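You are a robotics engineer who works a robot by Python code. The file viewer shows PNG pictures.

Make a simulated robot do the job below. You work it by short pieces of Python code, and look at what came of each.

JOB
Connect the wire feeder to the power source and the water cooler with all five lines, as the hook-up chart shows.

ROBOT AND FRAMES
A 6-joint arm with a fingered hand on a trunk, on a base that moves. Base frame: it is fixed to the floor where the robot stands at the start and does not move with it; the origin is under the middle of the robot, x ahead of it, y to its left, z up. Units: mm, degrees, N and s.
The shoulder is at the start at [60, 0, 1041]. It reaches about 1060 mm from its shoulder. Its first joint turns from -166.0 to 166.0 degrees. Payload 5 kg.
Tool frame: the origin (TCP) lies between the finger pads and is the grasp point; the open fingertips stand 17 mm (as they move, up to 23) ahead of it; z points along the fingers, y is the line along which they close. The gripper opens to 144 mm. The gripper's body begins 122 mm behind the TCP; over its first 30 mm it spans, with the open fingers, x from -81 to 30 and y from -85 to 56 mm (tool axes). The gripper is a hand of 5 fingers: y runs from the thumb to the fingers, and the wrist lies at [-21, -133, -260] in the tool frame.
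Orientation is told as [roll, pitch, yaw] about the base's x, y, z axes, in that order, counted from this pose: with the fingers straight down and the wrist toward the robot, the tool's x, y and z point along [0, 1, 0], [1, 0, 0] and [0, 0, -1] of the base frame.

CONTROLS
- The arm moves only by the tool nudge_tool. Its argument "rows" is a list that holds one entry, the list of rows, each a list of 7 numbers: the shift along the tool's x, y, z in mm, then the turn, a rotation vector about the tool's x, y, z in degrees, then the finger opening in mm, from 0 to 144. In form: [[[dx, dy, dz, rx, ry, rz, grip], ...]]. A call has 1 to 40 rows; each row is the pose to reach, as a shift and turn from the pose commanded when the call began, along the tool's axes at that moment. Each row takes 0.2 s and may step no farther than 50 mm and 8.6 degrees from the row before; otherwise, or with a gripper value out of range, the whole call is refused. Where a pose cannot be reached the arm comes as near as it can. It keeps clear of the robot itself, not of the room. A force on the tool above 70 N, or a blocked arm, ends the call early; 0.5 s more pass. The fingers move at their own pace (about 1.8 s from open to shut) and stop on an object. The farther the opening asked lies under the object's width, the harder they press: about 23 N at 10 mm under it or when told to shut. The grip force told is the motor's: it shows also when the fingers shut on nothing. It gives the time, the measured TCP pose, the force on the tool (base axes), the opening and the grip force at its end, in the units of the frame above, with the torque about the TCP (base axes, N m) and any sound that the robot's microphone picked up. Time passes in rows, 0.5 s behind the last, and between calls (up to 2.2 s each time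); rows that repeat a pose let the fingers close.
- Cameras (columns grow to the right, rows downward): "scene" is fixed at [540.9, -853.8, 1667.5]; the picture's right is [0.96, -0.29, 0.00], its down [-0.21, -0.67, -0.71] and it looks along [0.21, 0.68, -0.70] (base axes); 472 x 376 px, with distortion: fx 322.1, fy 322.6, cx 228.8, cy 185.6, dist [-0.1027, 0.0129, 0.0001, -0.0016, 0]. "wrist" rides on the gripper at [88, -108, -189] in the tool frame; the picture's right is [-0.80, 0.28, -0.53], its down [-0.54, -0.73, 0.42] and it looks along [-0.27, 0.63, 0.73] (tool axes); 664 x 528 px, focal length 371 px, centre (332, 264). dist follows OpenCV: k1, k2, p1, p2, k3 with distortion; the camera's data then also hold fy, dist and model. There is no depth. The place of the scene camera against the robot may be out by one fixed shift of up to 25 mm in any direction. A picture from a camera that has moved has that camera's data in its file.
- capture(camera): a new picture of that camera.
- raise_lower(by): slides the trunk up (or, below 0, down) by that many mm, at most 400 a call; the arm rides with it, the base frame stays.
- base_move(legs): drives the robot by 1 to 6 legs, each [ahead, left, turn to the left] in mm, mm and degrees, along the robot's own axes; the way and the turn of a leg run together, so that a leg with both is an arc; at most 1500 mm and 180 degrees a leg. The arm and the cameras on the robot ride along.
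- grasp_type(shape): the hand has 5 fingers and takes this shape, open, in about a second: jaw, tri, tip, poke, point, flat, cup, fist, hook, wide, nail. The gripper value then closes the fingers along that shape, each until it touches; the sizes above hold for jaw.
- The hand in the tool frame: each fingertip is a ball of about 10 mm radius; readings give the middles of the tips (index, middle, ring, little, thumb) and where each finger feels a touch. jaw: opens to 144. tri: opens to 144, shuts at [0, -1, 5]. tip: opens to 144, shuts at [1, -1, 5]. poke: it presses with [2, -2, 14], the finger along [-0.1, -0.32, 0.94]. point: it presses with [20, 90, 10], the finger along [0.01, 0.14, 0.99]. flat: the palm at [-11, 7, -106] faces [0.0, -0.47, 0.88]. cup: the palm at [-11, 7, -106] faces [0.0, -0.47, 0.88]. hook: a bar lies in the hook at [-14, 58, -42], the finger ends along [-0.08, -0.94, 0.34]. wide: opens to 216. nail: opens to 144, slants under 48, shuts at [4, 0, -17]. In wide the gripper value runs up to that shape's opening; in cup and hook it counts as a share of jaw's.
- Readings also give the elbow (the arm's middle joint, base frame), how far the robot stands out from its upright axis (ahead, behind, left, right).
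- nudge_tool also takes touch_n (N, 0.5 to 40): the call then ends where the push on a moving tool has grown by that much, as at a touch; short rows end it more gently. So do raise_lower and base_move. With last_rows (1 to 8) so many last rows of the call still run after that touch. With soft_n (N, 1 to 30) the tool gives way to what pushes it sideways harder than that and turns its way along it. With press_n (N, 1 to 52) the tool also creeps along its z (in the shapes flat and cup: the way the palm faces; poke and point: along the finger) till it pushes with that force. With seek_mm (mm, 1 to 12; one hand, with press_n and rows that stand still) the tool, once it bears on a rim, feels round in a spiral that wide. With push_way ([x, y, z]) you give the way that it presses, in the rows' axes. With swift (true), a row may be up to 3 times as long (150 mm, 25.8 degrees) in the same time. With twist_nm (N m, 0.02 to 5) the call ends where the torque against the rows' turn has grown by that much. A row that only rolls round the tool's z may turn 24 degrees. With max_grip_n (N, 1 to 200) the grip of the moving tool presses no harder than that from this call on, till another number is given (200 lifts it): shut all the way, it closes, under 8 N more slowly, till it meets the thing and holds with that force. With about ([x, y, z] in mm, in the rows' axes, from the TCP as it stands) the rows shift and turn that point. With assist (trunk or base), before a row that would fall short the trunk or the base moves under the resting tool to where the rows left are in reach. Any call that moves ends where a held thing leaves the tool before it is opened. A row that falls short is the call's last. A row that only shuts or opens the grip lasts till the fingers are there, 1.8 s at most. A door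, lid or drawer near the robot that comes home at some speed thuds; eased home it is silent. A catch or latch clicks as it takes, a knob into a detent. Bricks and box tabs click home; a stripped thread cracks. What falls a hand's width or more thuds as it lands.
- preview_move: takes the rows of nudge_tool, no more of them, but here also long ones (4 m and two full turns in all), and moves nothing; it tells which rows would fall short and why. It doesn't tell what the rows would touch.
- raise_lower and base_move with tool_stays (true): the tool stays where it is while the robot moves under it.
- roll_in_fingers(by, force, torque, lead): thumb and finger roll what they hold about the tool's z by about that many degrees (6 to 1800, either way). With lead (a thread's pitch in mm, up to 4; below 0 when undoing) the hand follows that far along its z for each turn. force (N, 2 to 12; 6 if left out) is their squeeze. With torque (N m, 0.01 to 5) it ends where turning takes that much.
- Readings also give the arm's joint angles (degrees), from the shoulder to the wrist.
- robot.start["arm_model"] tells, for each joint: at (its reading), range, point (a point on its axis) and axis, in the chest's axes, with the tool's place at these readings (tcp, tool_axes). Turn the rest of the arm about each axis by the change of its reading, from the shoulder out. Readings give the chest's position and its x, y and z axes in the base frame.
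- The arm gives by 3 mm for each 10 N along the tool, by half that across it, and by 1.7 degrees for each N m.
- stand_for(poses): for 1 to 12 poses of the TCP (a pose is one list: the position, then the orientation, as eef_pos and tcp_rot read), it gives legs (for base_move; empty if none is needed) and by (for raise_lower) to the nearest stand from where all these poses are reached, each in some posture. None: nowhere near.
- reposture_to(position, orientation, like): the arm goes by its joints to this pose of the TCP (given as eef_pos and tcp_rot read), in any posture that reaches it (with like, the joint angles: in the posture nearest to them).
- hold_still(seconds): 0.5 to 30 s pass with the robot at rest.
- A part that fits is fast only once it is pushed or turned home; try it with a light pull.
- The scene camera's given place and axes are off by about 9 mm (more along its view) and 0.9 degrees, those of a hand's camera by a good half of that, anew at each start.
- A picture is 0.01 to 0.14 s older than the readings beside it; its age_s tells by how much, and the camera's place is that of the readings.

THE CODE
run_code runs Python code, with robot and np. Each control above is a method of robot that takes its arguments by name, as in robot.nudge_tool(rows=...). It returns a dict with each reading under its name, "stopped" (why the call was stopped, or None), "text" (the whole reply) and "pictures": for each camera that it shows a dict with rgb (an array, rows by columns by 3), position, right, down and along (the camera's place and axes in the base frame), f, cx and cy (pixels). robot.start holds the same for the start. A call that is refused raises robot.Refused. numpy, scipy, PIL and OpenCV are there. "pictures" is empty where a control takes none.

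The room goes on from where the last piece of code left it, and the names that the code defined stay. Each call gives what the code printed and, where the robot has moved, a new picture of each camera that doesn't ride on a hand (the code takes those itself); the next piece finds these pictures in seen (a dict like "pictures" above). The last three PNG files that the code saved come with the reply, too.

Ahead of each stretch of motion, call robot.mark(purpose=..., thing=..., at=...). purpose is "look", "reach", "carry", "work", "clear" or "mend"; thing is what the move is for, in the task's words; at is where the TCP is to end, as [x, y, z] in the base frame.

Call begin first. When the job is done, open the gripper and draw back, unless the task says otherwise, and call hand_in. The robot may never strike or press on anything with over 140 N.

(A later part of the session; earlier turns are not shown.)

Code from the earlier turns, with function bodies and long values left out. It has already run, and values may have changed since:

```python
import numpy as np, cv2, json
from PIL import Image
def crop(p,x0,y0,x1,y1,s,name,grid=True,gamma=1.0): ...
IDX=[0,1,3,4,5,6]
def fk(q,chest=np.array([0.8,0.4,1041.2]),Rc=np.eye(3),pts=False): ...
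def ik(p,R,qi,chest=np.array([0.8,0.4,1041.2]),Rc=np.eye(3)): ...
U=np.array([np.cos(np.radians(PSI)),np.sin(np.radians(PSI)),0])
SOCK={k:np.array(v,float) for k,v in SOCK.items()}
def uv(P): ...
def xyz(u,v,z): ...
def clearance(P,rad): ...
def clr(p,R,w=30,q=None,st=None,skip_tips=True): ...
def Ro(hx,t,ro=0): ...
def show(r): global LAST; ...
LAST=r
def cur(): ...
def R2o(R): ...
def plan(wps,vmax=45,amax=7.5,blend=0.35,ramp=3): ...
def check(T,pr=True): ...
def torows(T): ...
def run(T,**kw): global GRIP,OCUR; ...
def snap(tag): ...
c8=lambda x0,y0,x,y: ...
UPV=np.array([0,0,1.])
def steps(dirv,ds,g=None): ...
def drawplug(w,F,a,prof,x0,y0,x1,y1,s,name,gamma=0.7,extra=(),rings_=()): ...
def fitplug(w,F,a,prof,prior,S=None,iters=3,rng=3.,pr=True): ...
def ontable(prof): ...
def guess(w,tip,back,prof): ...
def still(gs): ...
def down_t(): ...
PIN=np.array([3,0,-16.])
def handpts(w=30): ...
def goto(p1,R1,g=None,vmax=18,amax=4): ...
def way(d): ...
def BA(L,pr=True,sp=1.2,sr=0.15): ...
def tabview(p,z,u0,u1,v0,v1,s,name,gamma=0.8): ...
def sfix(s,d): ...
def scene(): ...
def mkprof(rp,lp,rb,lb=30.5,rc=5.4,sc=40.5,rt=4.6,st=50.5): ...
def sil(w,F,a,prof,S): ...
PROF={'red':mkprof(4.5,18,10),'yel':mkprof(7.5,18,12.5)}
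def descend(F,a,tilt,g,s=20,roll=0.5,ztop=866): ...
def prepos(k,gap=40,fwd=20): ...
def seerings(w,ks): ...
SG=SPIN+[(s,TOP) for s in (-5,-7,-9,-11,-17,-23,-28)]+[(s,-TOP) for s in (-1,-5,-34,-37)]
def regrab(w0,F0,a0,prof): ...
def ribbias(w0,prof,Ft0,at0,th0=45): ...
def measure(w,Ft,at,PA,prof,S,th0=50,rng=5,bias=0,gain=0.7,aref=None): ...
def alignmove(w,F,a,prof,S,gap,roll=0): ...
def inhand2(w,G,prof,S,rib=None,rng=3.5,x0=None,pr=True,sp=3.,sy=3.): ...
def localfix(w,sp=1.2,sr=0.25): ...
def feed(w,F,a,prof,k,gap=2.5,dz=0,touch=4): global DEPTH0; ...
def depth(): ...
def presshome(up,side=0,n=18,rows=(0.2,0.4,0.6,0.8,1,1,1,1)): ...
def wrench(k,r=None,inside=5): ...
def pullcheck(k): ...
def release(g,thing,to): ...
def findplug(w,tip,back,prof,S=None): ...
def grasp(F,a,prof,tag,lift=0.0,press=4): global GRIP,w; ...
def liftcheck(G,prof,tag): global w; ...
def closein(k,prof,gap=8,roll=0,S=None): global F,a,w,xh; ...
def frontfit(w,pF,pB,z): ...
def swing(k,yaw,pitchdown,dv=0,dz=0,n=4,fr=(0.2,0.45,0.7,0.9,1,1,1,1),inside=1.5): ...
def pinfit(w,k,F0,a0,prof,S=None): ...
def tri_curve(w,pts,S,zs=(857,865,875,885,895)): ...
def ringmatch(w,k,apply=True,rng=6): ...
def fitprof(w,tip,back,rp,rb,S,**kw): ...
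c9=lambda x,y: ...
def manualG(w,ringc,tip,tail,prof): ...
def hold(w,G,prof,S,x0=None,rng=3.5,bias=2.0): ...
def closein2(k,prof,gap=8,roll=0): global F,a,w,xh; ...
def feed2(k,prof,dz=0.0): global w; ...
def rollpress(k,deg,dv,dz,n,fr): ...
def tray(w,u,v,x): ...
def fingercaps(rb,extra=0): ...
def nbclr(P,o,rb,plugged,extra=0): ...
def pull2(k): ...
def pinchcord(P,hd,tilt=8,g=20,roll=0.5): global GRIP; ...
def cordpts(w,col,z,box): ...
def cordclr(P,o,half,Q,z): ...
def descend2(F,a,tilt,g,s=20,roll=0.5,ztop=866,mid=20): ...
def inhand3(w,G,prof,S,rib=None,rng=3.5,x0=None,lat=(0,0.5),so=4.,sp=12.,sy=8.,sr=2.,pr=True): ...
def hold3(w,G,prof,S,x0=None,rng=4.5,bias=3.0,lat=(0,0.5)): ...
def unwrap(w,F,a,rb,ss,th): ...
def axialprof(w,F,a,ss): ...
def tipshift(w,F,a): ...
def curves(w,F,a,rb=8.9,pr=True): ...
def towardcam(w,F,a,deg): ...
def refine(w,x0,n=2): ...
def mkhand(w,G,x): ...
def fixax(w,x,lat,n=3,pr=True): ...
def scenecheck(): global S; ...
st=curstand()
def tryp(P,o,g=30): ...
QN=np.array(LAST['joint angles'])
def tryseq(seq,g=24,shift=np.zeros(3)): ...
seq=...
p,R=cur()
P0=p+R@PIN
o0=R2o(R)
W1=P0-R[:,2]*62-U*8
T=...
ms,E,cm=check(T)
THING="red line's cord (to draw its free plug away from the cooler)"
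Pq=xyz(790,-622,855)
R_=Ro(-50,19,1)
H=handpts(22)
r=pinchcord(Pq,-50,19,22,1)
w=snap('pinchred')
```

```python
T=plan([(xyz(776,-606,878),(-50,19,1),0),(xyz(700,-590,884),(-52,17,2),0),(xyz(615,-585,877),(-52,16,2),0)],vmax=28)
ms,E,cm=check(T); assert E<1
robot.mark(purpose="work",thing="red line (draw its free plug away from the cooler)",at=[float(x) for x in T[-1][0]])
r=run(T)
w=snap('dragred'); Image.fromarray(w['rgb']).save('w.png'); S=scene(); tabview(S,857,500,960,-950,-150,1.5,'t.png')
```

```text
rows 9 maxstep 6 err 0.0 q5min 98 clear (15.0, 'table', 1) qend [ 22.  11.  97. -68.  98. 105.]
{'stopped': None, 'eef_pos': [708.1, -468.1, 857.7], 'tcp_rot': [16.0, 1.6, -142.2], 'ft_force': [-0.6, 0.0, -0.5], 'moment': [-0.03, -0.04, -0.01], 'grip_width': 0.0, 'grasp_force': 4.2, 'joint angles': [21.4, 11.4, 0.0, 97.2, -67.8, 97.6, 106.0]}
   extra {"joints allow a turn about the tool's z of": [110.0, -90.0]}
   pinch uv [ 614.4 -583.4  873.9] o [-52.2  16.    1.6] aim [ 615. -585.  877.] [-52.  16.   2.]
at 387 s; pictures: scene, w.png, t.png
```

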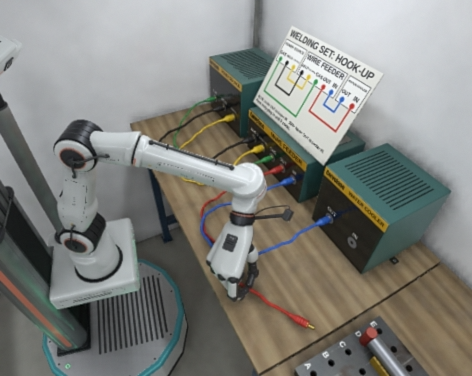

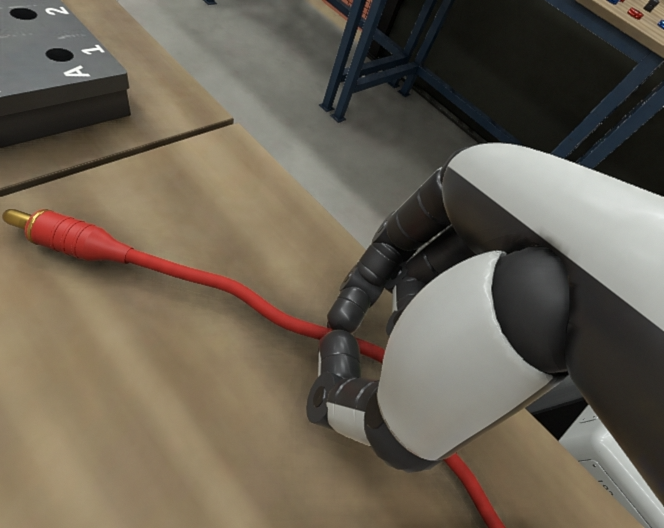

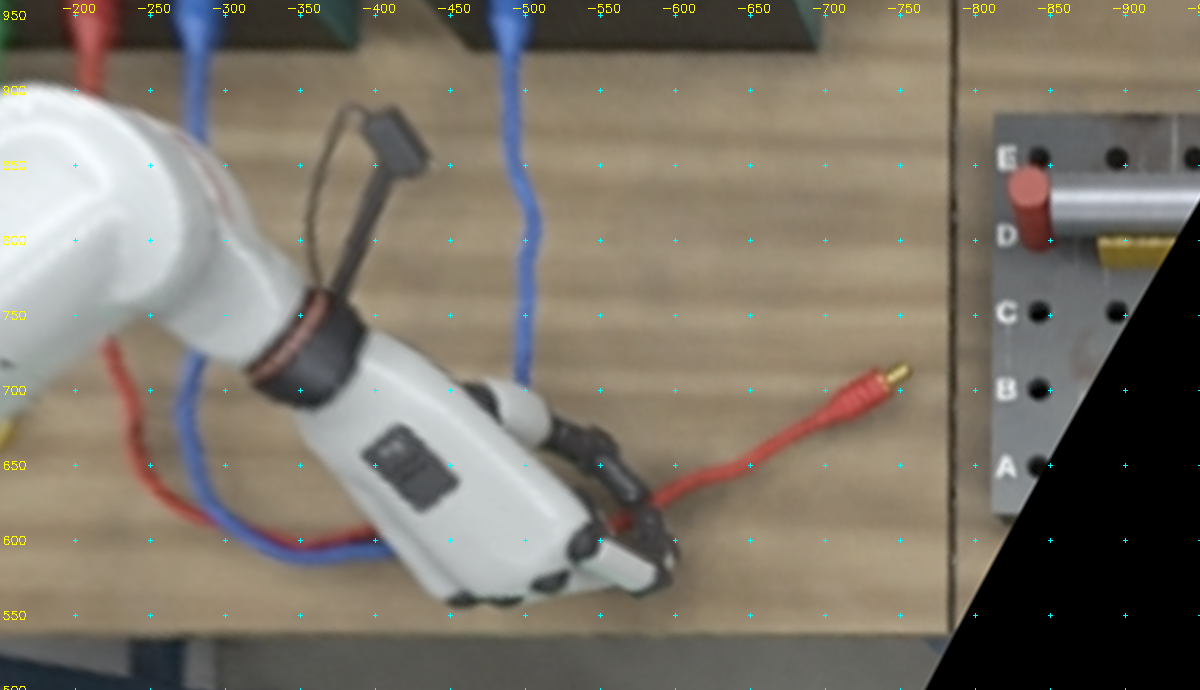

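```python
prof=PROF['red']
F,a=guess(w,(3,214),(130,255),prof); HD=np.degrees(np.arctan2(a[1],a[0])); Pg=F-20*a; print(uv(F),HD,uv(Pg))
robot.mark(purpose="clear",thing="red line (let go of the cord)",at=[float(x) for x in cur()[0]])
r=run(steps(UPV,[-2],g=55),max_grip_n=200)
Pa=Pg.copy(); Pa[2]=905
T=plan([(xyz(620,-592,912),(-51,19,1),55),(Pa-a*35+UPV*12,(HD,24,0.5),38),(Pa,(HD,25,0.5),31)],vmax=40)
ms,E,cm=check(T); assert E<1 and cm[0]>8
THING="red line, free plug"
robot.mark(purpose="reach",thing=THING,at=[float(x) for x in T[-1][0]-UPV*44])
r=run(T)
w=snap('aboveredR'); Image.fromarray(w['rgb']).save('w.png'); crop(w,230,280,400,420,8,'a.png',gamma=0.6)
```

```text
[ 703.9 -738.3  859.9] -46.1722232312908 [ 692.8 -721.6  859.9]
{'stopped': None, 'eef_pos': [708.8, -468.2, 855.1], 'tcp_rot': [16.0, 1.5, -142.3], 'ft_force': [0.5, 0.7, 0.4], 'moment': [0.0, 0.03, -0.01], 'grip_width': 54.2, 'grasp_force': 0.2, 'joint angles': [21.3, 11.6, 0.0, 97.2, -67.9, 97.6, 106.2]}
   extra {"joints allow a turn about the tool's z of": [110.0, -90.0]}
   pinch uv [ 615.1 -583.6  871.3] o [-52.3  16.    1.5] aim [ 614.4 -583.4  871.9] [-52.2  16.    1.6]
rows 7 maxstep 5 err 0.0 q5min 89 clear (31.0, 'table', 1) qend [ 27.  27.  74. -70.  89. 102.]
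{'stopped': None, 'eef_pos': [811.7, -595.4, 891.4], 'tcp_rot': [24.6, 0.8, -136.1], 'ft_force': [-0.6, -0.1, -0.1], 'moment': [-0.01, 0.06, 0.01], 'grip_width': 33.7, 'grasp_force': 3.4, 'joint angles': [27.3, 27.4, 0.0, 73.1, -70.0, 89.4, 100.9]}
   extra {"joints allow a turn about the tool's z of": [50.0, -80.0]}
   pinch uv [ 692.9 -724.9  907.2] o [-46.1  24.6   0.8] aim [ 692.8 -721.6  905. ] [-46.2  25.    0.5]
at 390 s; pictures: scene, w.png, a.png
```

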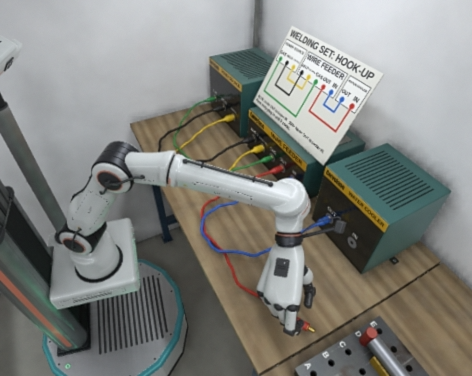

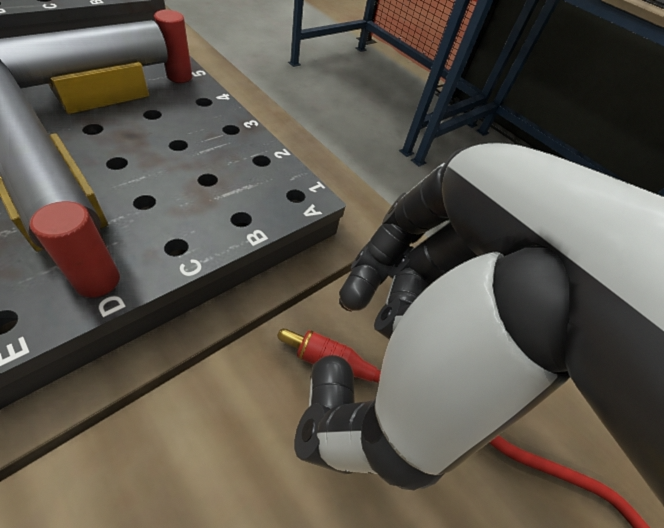

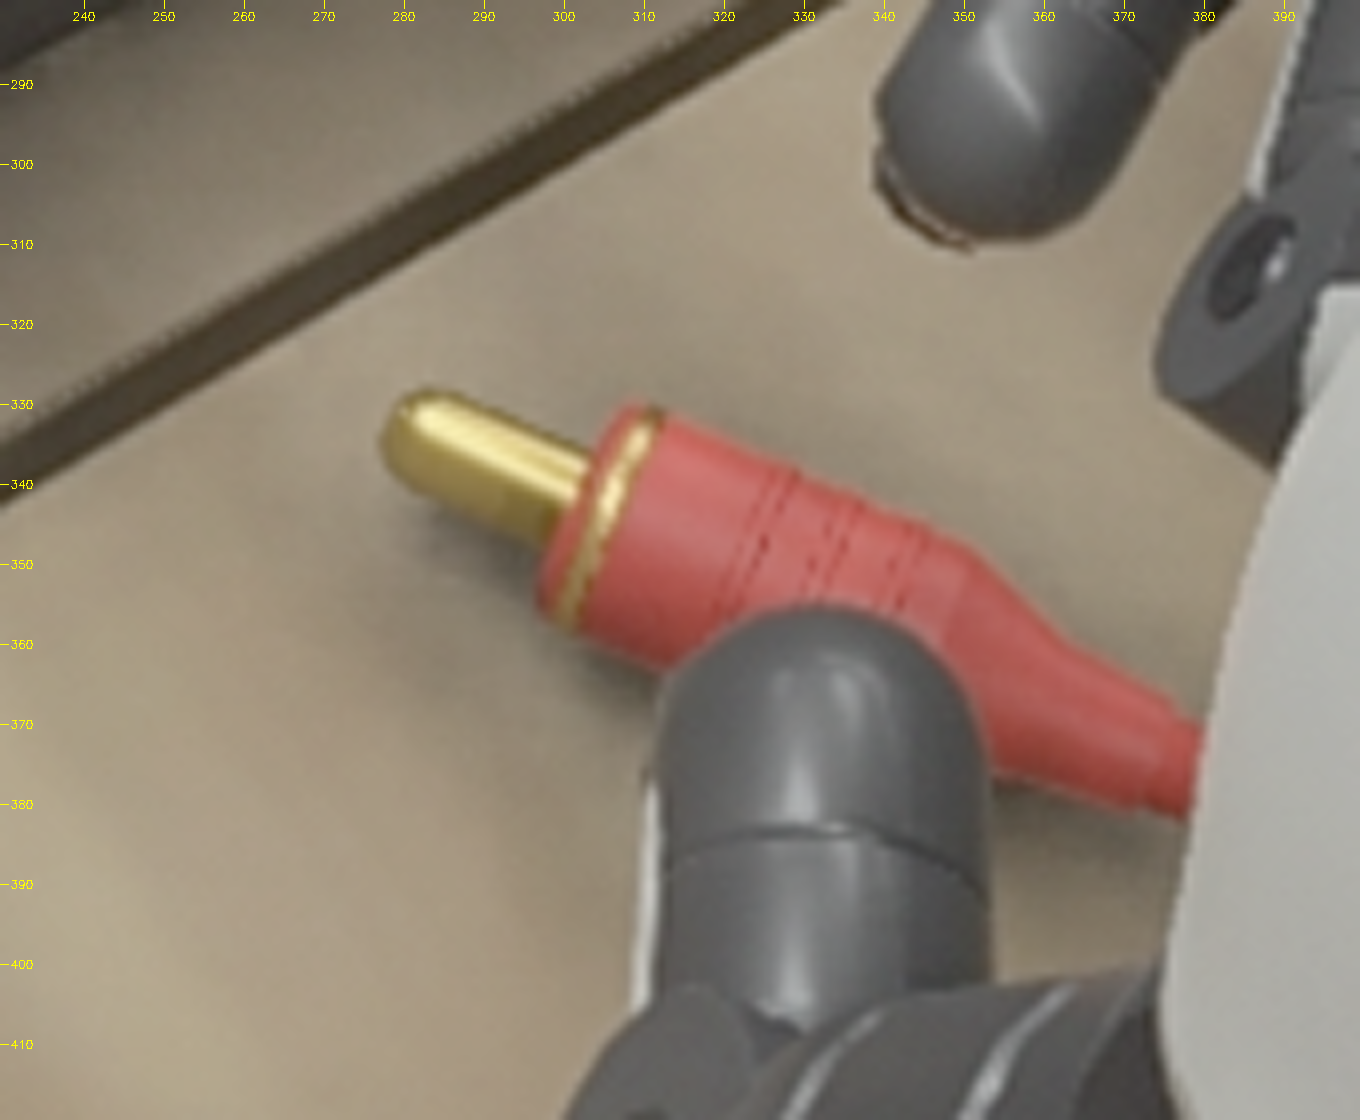

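```python
c=lambda x,y:c8(230,280,x,y)
F,a=guess(w,c(381,420),c(1160,752),prof); F0,a0=F.copy(),a.copy()
F,a=fitplug(w,F,a,prof,lambda F_,a_:np.r_[ontable(prof)(F_,a_),(F_-F0)@a0/0.3,np.cross(a0,a_)[2]/0.03],S=SG[4:16]+[(s,-1) for s in (-5,-9,-12,-18,-24,-28,-35,-45)]+[(-5,1),(-7,1),(-45,1)],rng=1.5,iters=2)
drawplug(w,F,a,prof,230,280,400,420,8,'b.png',gamma=0.6)
assert np.linalg.norm(F-F0)<2
r=descend2(F,a,28,31,s=22)
w=snap('downredR'); crop(w,265,280,405,380,9,'a.png',gamma=0.6)
```

```text
fit front [ 702.2 -747.9  859.9] head -51.1 pitch 0.0 n 23 med res px 0.37
rows 4 maxstep 6 err 0.0 q5min 87 clear (11.0, 'table', 9) qend [ 27.  29.  77. -72.  87. 113.]
{'stopped': None, 'eef_pos': [811.2, -598.4, 850.2], 'tcp_rot': [28.4, 0.7, -141.4], 'ft_force': [0.4, -0.1, -0.3], 'moment': [0.0, -0.04, 0.01], 'grip_width': 30.4, 'grasp_force': 0.1, 'joint angles': [26.4, 29.1, 0.0, 77.6, -72.1, 86.3, 114.0]}
   extra {"joints allow a turn about the tool's z of": [120.0, -90.0]}
   pinch uv [ 691.7 -726.6  865.7] o [-51.4  28.4   0.7] aim [ 690.3 -728.5  866. ] [-51.1  28.    0.5]
{'stopped': "stopped in row 6: the force on the tool changed by as much as was asked; the commanded pose now lies on the row's line, as far along as the tool got", 'eef_pos': [811.9, -600.8, 846.1], 'tcp_rot': [28.4, 0.8, -141.2], 'ft_force': [0.9, -0.1, 0.8], 'moment': [-0.03, 0.02, -0.01], 'grip_width': 31.2, 'grasp_force': 0.0, 'joint angles': [26.6, 29.3, 0.0, 77.8, -72.0, 85.8, 114.2]}
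   extra {'touch': [[-2.7, 19.1, -7.4], None, None, None, None], "joints allow a turn about the tool's z of": [120.0, -90.0], 'stopped in row 6': "the force on the tool changed by as much as was asked; the commanded pose now lies on the row's line, as far along as the tool got"}
   pinch uv [ 691.9 -729.1  861.6] o [-51.2  28.4   0.8] aim [ 691.7 -726.6  853.1] [-51.4  28.4   0.7]
at 393 s; pictures: scene, b.png, a.png
```

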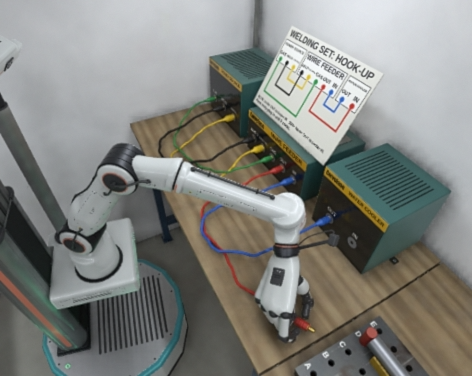

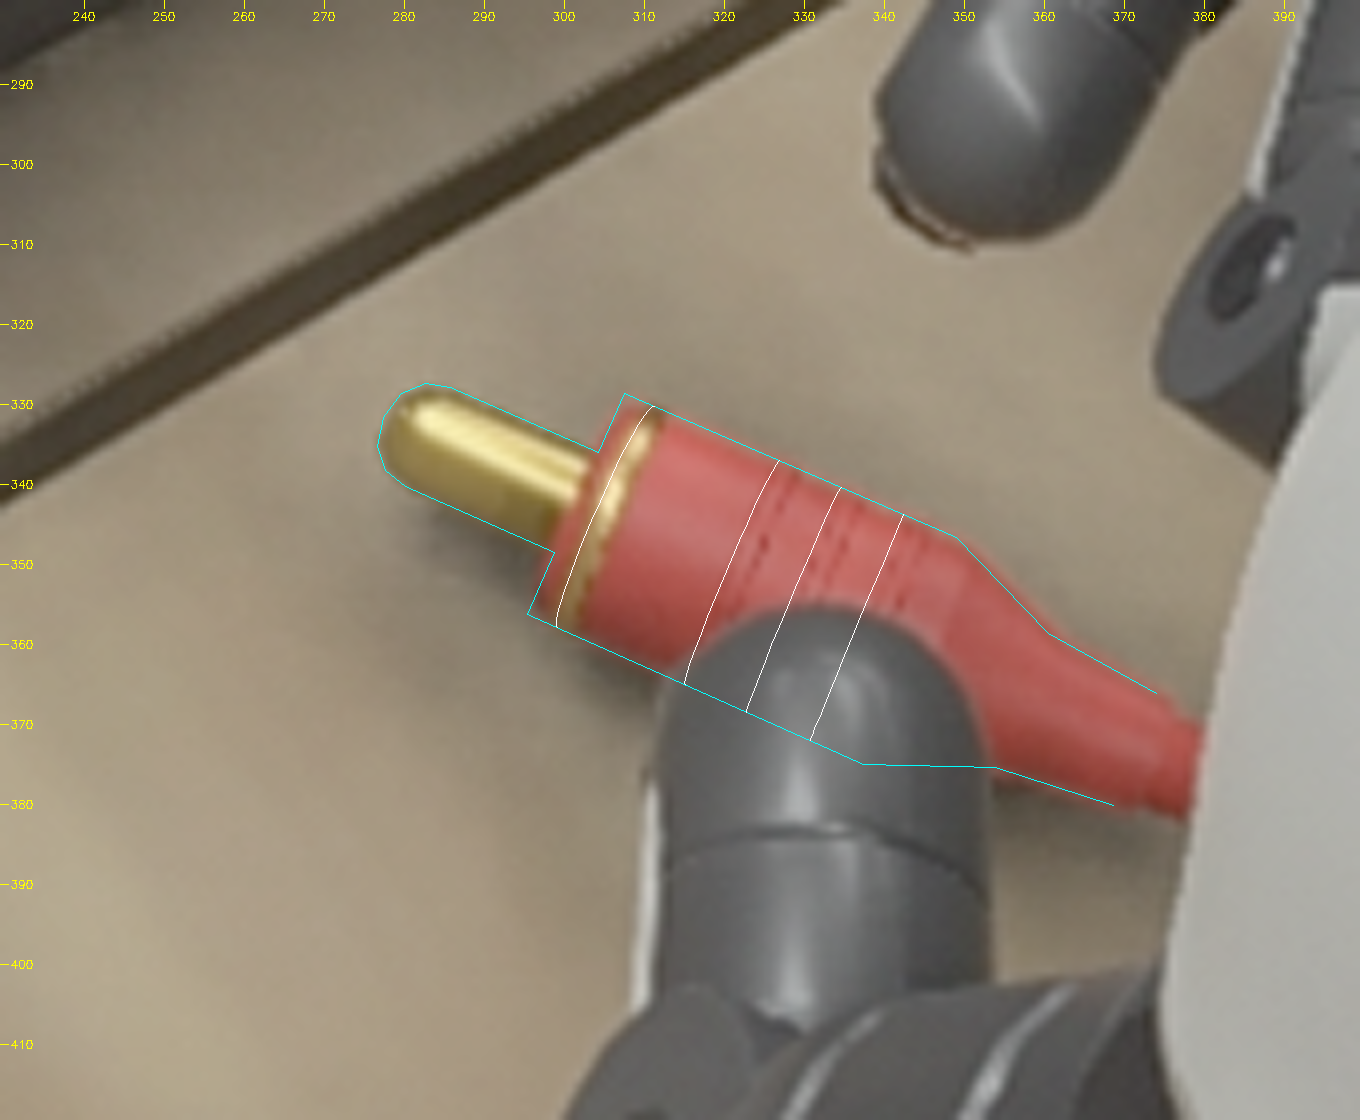

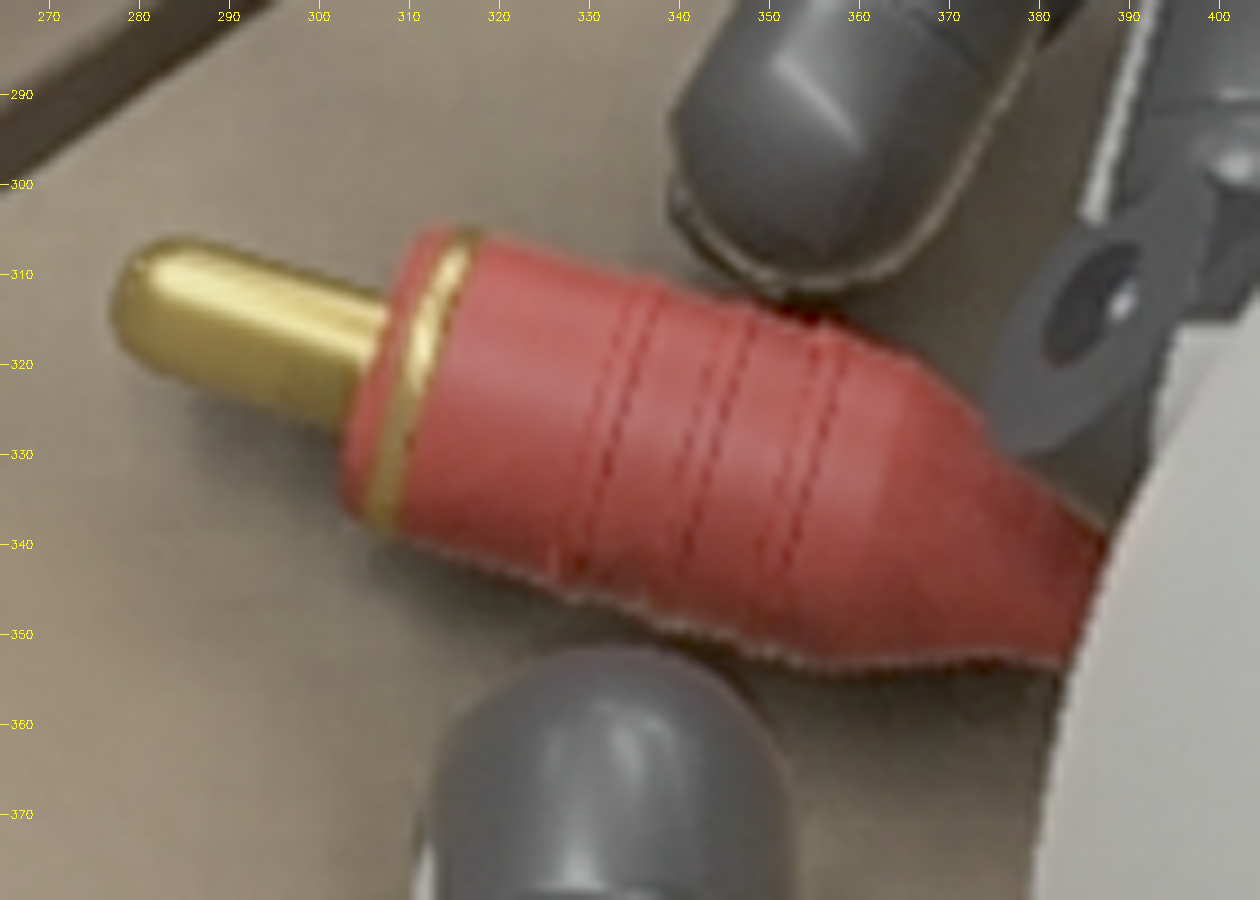

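```python
r=robot.nudge_tool(rows=still([0,0,0]),press_n=4,push_way=down_t(),max_grip_n=10); GRIP=0; show(r); print(r['fingertips'],uv(cur()[0]+cur()[1]@PIN))
w=snap('gripredR'); crop(w,265,280,405,380,9,'a.png',gamma=0.6)
```

```text
{'stopped': None, 'eef_pos': [811.3, -600.8, 845.1], 'tcp_rot': [28.5, 0.8, -141.2], 'ft_force': [-0.7, -0.2, 5.0], 'moment': [-0.02, 0.08, -0.02], 'grip_width': 13.3, 'grasp_force': 10.1, 'joint angles': [26.6, 29.4, 0.0, 77.9, -72.0, 85.6, 114.5]}
   extra {'mean force': [0.18, -0.48, 4.53], 'touch': [[1.9, 10.1, -13.0], None, None, None, [1.8, -12.9, -15.6]], "joints allow a turn about the tool's z of": [110.0, -90.0]}
[[4.5, 15.1, -15.5], [-12.4, -3.1, -83.0], [-34.7, -5.8, -92.7], [-51.3, -8.1, -100.1], [3.5, -19.6, -17.7]] [ 691.3 -729.   860.6]
at 395 s; pictures: scene, a.png
```

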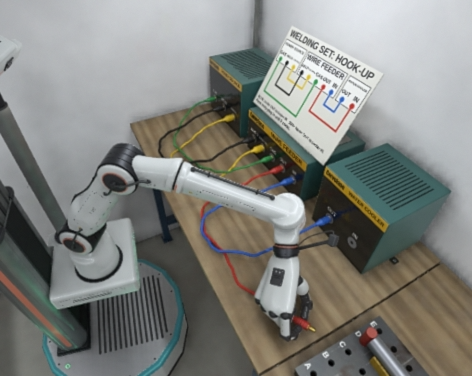

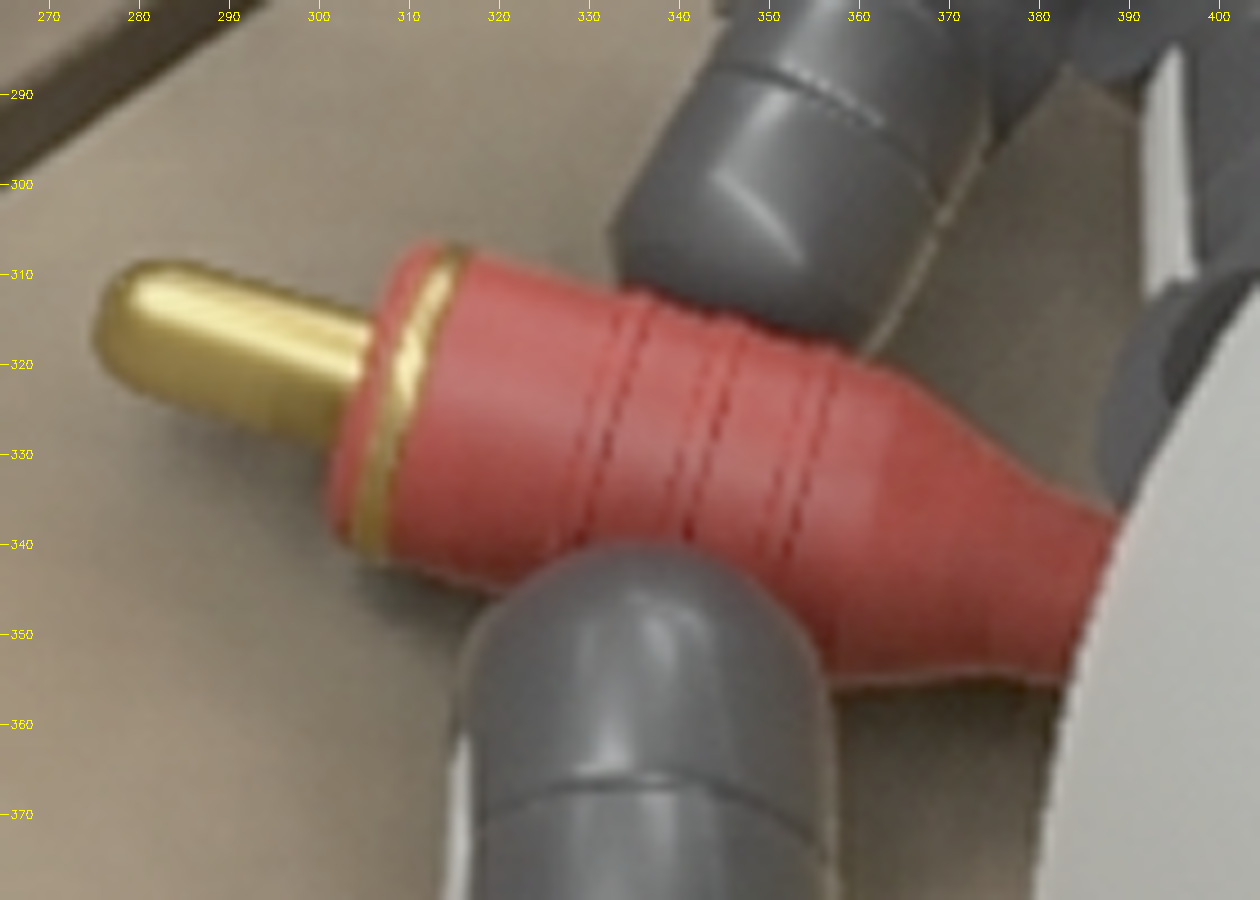

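```python
G=manualG(w,c9(412,403),c9(95,314),c9(1085,593),prof)
k='cIN'
robot.mark(purpose="carry",thing="red line to cooler IN",at=[float(x) for x in SOCK[k]-U*22])
liftcheck(G,prof,'redR')
T=plan([(xyz(705,-722,918),(-40,28,3),0),(xyz(775,-645,930),(2,28,9),0),(prepos(k,fwd=22),(9.5,28,12),0)],vmax=32,amax=6)
check(T); print(robot.preview_move(rows=[torows(T)])['text'][:200])
```

```text
fit front [ 703.5 -746.4  859.9] head -50.3 pitch 0.0 n 18 med res px 0.32
tool F [22.1 -2.9 -5.1] PA [  2.7  -2.6 -15.6] [0.879, -0.015, 0.476] pinch at s -22.0
[0.22, 0.24, 0.28, 0.31, 0.33, 0.37, 0.44, 0.52, 0.57, 0.58, 0.53, 0.45, 0.39, 0.35, 0.29, 0.23, 0.22]
rib (1.0, np.float64(0.58))
{'stopped': None, 'eef_pos': [811.8, -599.9, 859.8], 'tcp_rot': [28.3, 0.6, -141.3], 'ft_force': [-0.2, -0.7, -1.4], 'moment': [-0.01, -0.01, -0.03], 'grip_width': 11.8, 'grasp_force': 10.1, 'joint angles': [26.5, 28.9, 0.0, 76.4, -72.1, 87.4, 112.3]}
   extra {'touch': [[4.6, 8.5, -13.6], None, None, None, [2.7, -11.7, -16.3]], "joints allow a turn about the tool's z of": [120.0, -90.0]}
   pinch uv [ 692.  -728.2  875.3] o [-51.3  28.3   0.6] aim [ 691.3 -729.   877.6] [-51.2  28.5   0.8]
in hand: axial,lat,out,yaw,pitch [ 0.4 -0.1  1.1 -0.2 -0.7] | head -50.2 pitch -0.7 res 0.35
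rows 14 maxstep 8 err 0.0 q5min 52 clear (27.0, 'table', 9) qend [ 27.  23.  75. -25.  55.  55.]
every row is in reach
fingertips at the last pose, as now bent (base frame): [[949.0, -481.0, 919.0], [902.0, -483.0, 975.0], [876.0, -483.0, 972.0], [858.0, -484.0, 971.0], [941.0, -448.0, 928.0]]
at 396 s; pictures: scene, a.png, b.png
```

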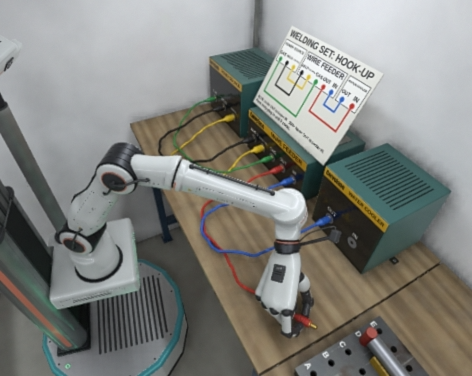

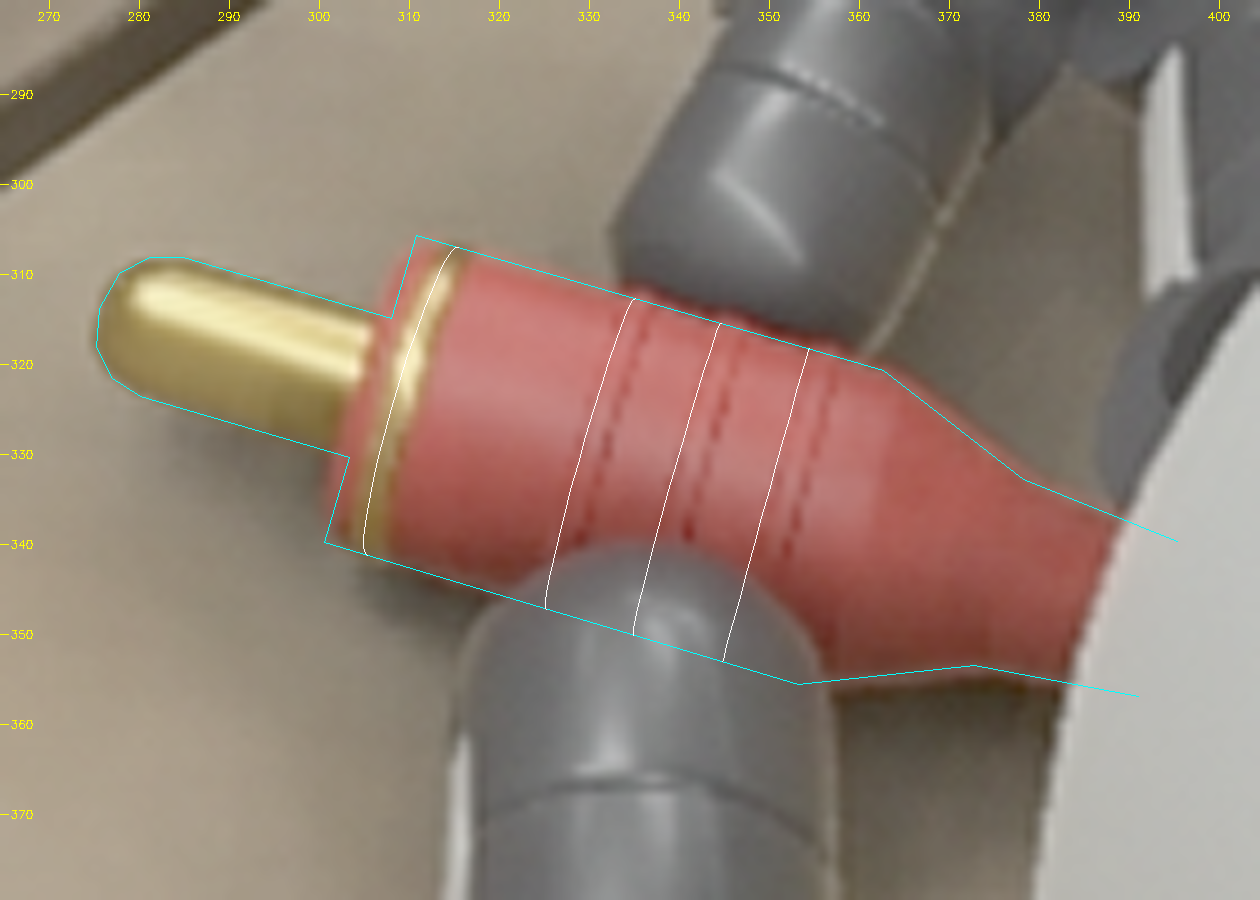

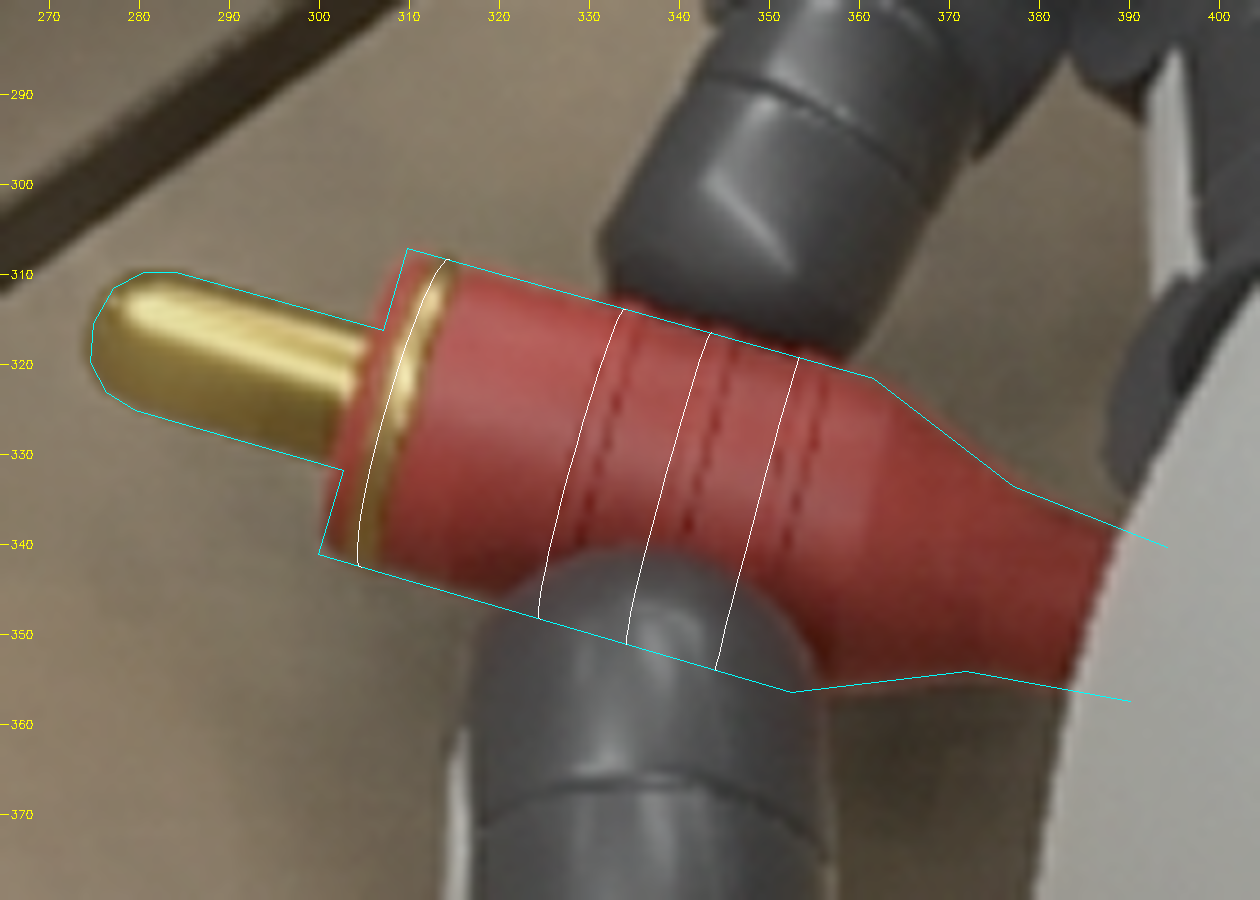

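```python
r=run(T); print(r['fingertips'])
w=snap('pre'+k); seerings(w,[k]); 
if k in w['rings']: localfix(w)
F,a,xh=hold(w,G,prof,SG); print('tip rel socket',uv(F+a*18-SOCK[k]))
Image.fromarray(w['rgb']).save('w.png'); drawplug(w,F,a,prof,200,250,400,390,7,'b.png',gamma=0.6,rings_=[SOCK[k]])
```

```text
{'stopped': None, 'eef_pos': [949.2, -462.0, 906.7], 'tcp_rot': [28.1, 11.9, -80.4], 'ft_force': [-0.3, 0.5, 0.0], 'moment': [0.02, -0.06, -0.09], 'grip_width': 11.3, 'grasp_force': 23.3, 'joint angles': [27.3, 22.6, 0.0, 76.0, -24.4, 54.8, 55.1]}
   extra {'touch': [[4.6, 8.7, -14.5], None, None, None, [2.9, -11.9, -16.7]], "joints allow a turn about the tool's z of": [50.0, -30.0]}
   pinch uv [ 849.  -623.8  921.9] o [ 9.6 28.1 11.9] aim [ 850.1 -625.6  922.3] [ 9.5 28.  12. ]
[[3.2, 15.5, -15.5], [-11.6, -2.4, -83.6], [-35.8, -6.6, -93.4], [-52.8, -8.1, -100.5], [3.5, -19.6, -17.7]]
  cIN [213.  287.9] [ 930.1 -623.1  922.3] R 17.17 rms 0.07 n 72
picture pose fix [0.29, -1.67, -0.26, -0.21, -0.03, 0.02] cost 2.9
rib 3.0 0.66
in hand: axial,lat,out,yaw,pitch [ 0.3 -0.1  1.   1.1  0.5] | head 9.3 pitch 0.3 res 0.39
tip rel socket [-40.1   3.4  -0.7]
at 400 s; pictures: scene, w.png, b.png
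```

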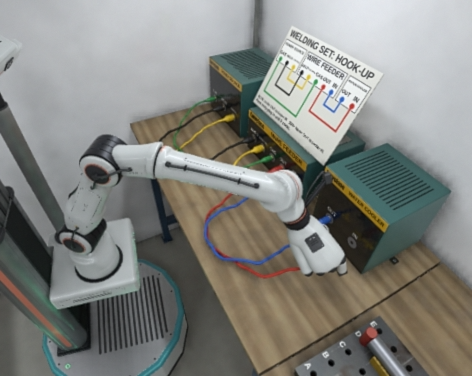

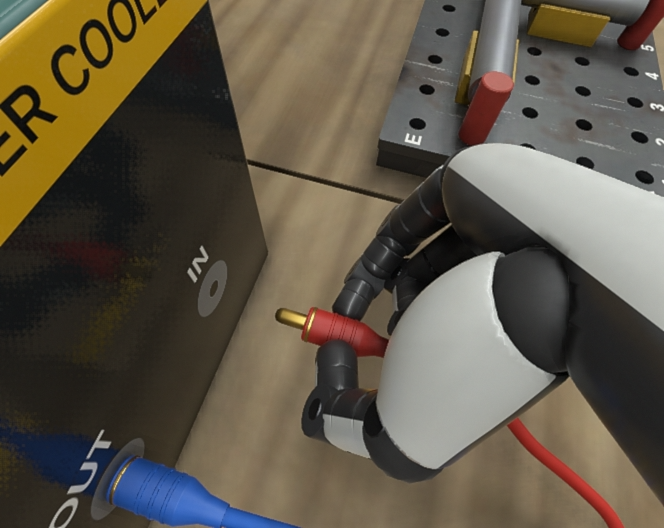

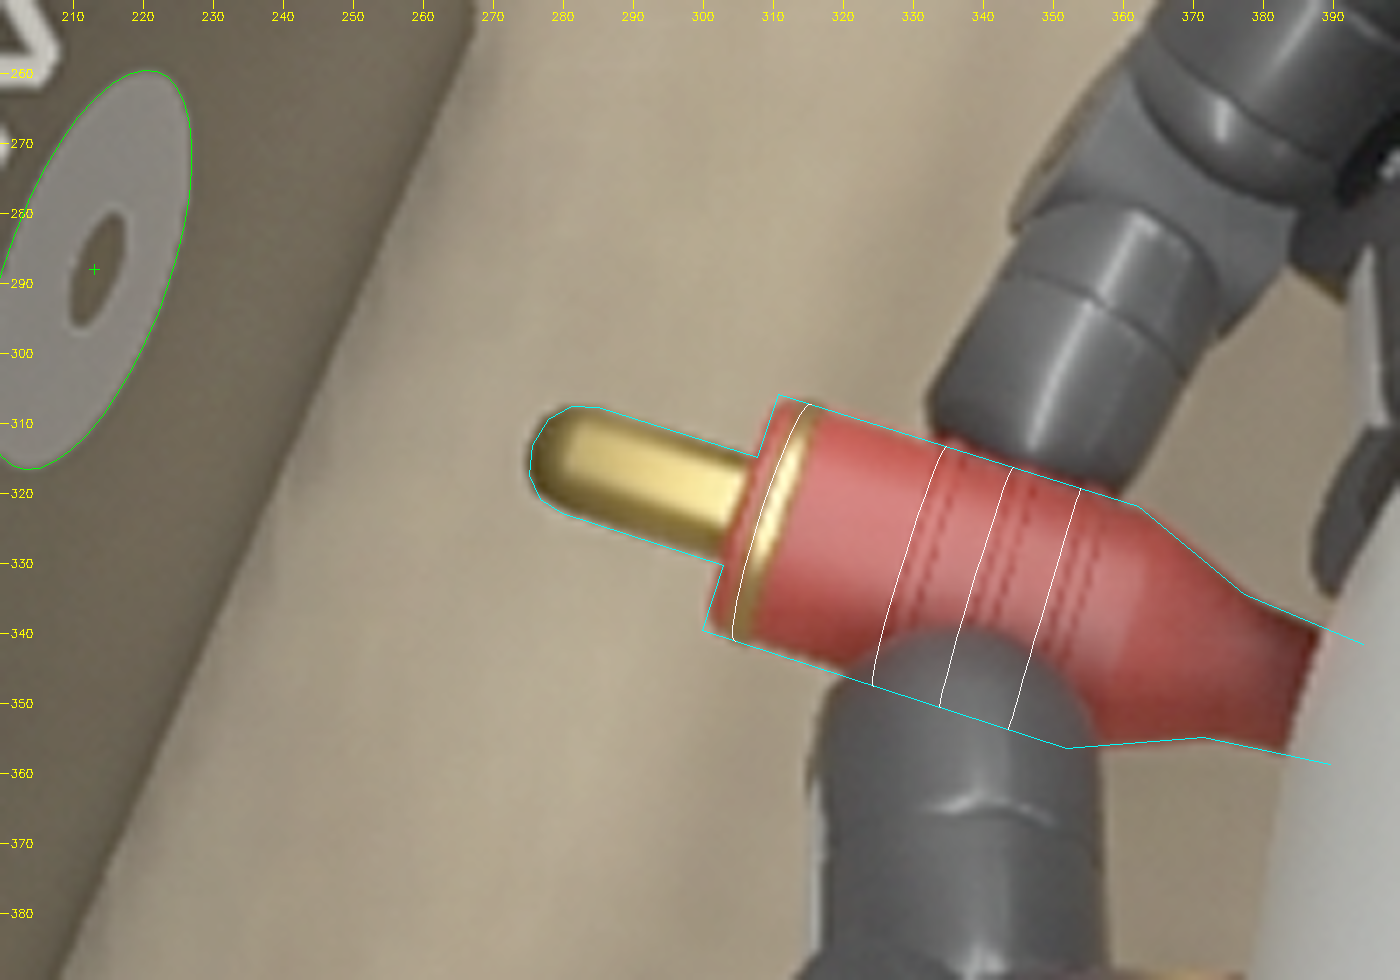

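```python
closein2(k,prof,roll=0)
```

```text
tip now rel socket (u,v,z) [-40.1   3.4  -0.7] turn 0.8
rows 3 maxstep 4 err 0.0 q5min 55 clear (42.0, 'cooler', 5) qend [ 26.  28.  68. -26.  58.  54.]
final clearance (14.0, 'cooler', 5)
{'stopped': None, 'eef_pos': [981.1, -460.4, 907.4], 'tcp_rot': [27.7, 11.8, -79.8], 'ft_force': [0.7, 0.1, -0.9], 'moment': [0.03, -0.04, 0.0], 'grip_width': 11.3, 'grasp_force': 23.2, 'joint angles': [25.9, 27.9, 0.0, 68.1, -26.0, 58.1, 54.5]}
   extra {'touch': [[3.8, 8.0, -14.5], None, None, None, [3.1, -12.1, -16.3]], "joints allow a turn about the tool's z of": [30.0, -30.0]}
   pinch uv [ 880.8 -627.9  922.6] o [10.2 27.7 11.8] aim [ 881.2 -627.8  922.7] [10.3 27.8 11.9]
ring match score 0.070 shift u 0.75 v -1.75
rib 3.0 0.69
in hand: axial,lat,out,yaw,pitch [ 0.  -0.   1.   1.1  0.4] | head 10.1 pitch -0.2 res 0.37
tip rel socket [-8.8 -0.4 -0. ]
at 401 s; pictures: scene, b.png
```

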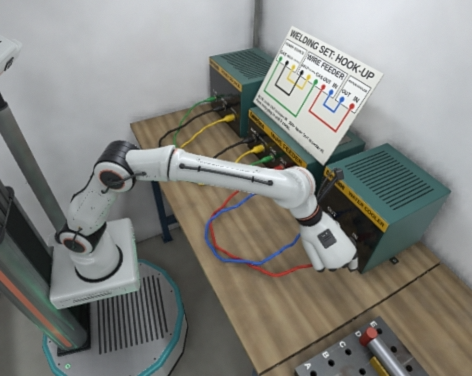

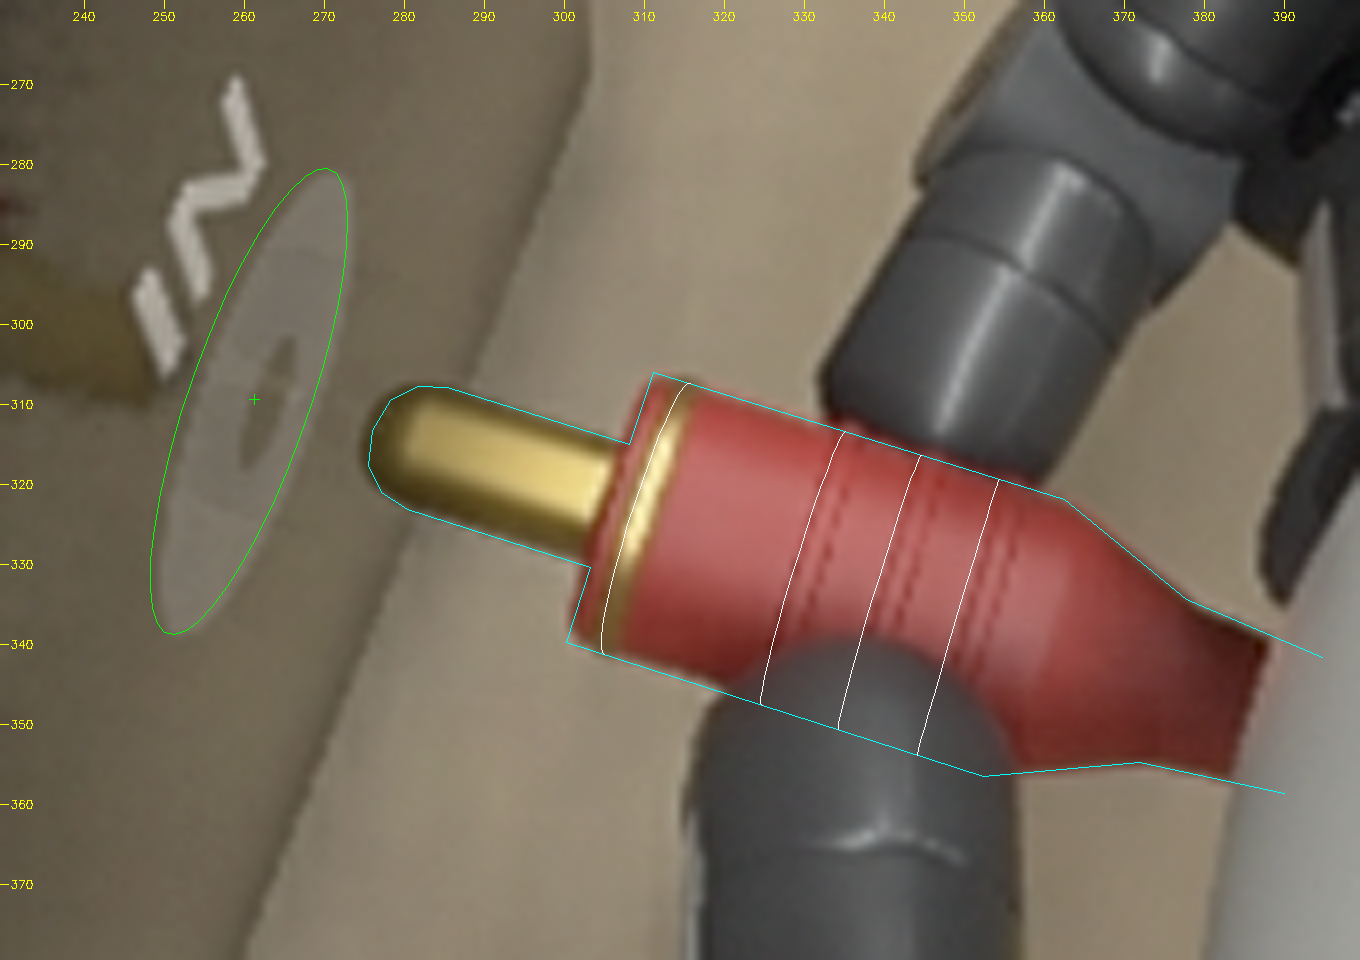

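```python
robot.mark(purpose="work",thing="push red plug into cooler IN",at=[float(x) for x in cur()[0]+U*27])
r=feed2(k,prof)
```

```text
reading - picture [-0.4  1.  -0.7]
tip now rel socket (u,v,z) [-8.8 -0.4 -0.4] turn 0.2
{'stopped': "stopped in row 8: the force on the tool changed by as much as was asked; the commanded pose now lies on the row's line, as far along as the tool got", 'eef_pos': [994.6, -459.0, 907.7], 'tcp_rot': [28.0, 11.6, -79.7], 'ft_force': [-3.0, 1.3, 0.1], 'moment': [-0.03, -0.07, 0.02], 'grip_width': 11.3, 'grasp_force': 23.4, 'joint angles': [25.3, 30.1, 0.0, 64.8, -26.6, 59.2, 54.6]}
   extra {'touch': [[3.2, 8.2, -14.9], None, None, None, [1.9, -12.8, -16.6]], "joints allow a turn about the tool's z of": [30.0, -40.0], 'stopped in row 8': "the force on the tool changed by as much as was asked; the commanded pose now lies on the row's line, as far along as the tool got"}
   pinch uv [ 894.3 -628.8  922.9] o [10.3 28.  11.6] aim [ 908.2 -627.4  922.9] [10.2 27.9 11.8]
depth 4.6
F uvz [-2.7  1.8  0.1] M about hole uvz (N mm) [-15. -20. -45.]
at 403 s; pictures: scene, a.png
```

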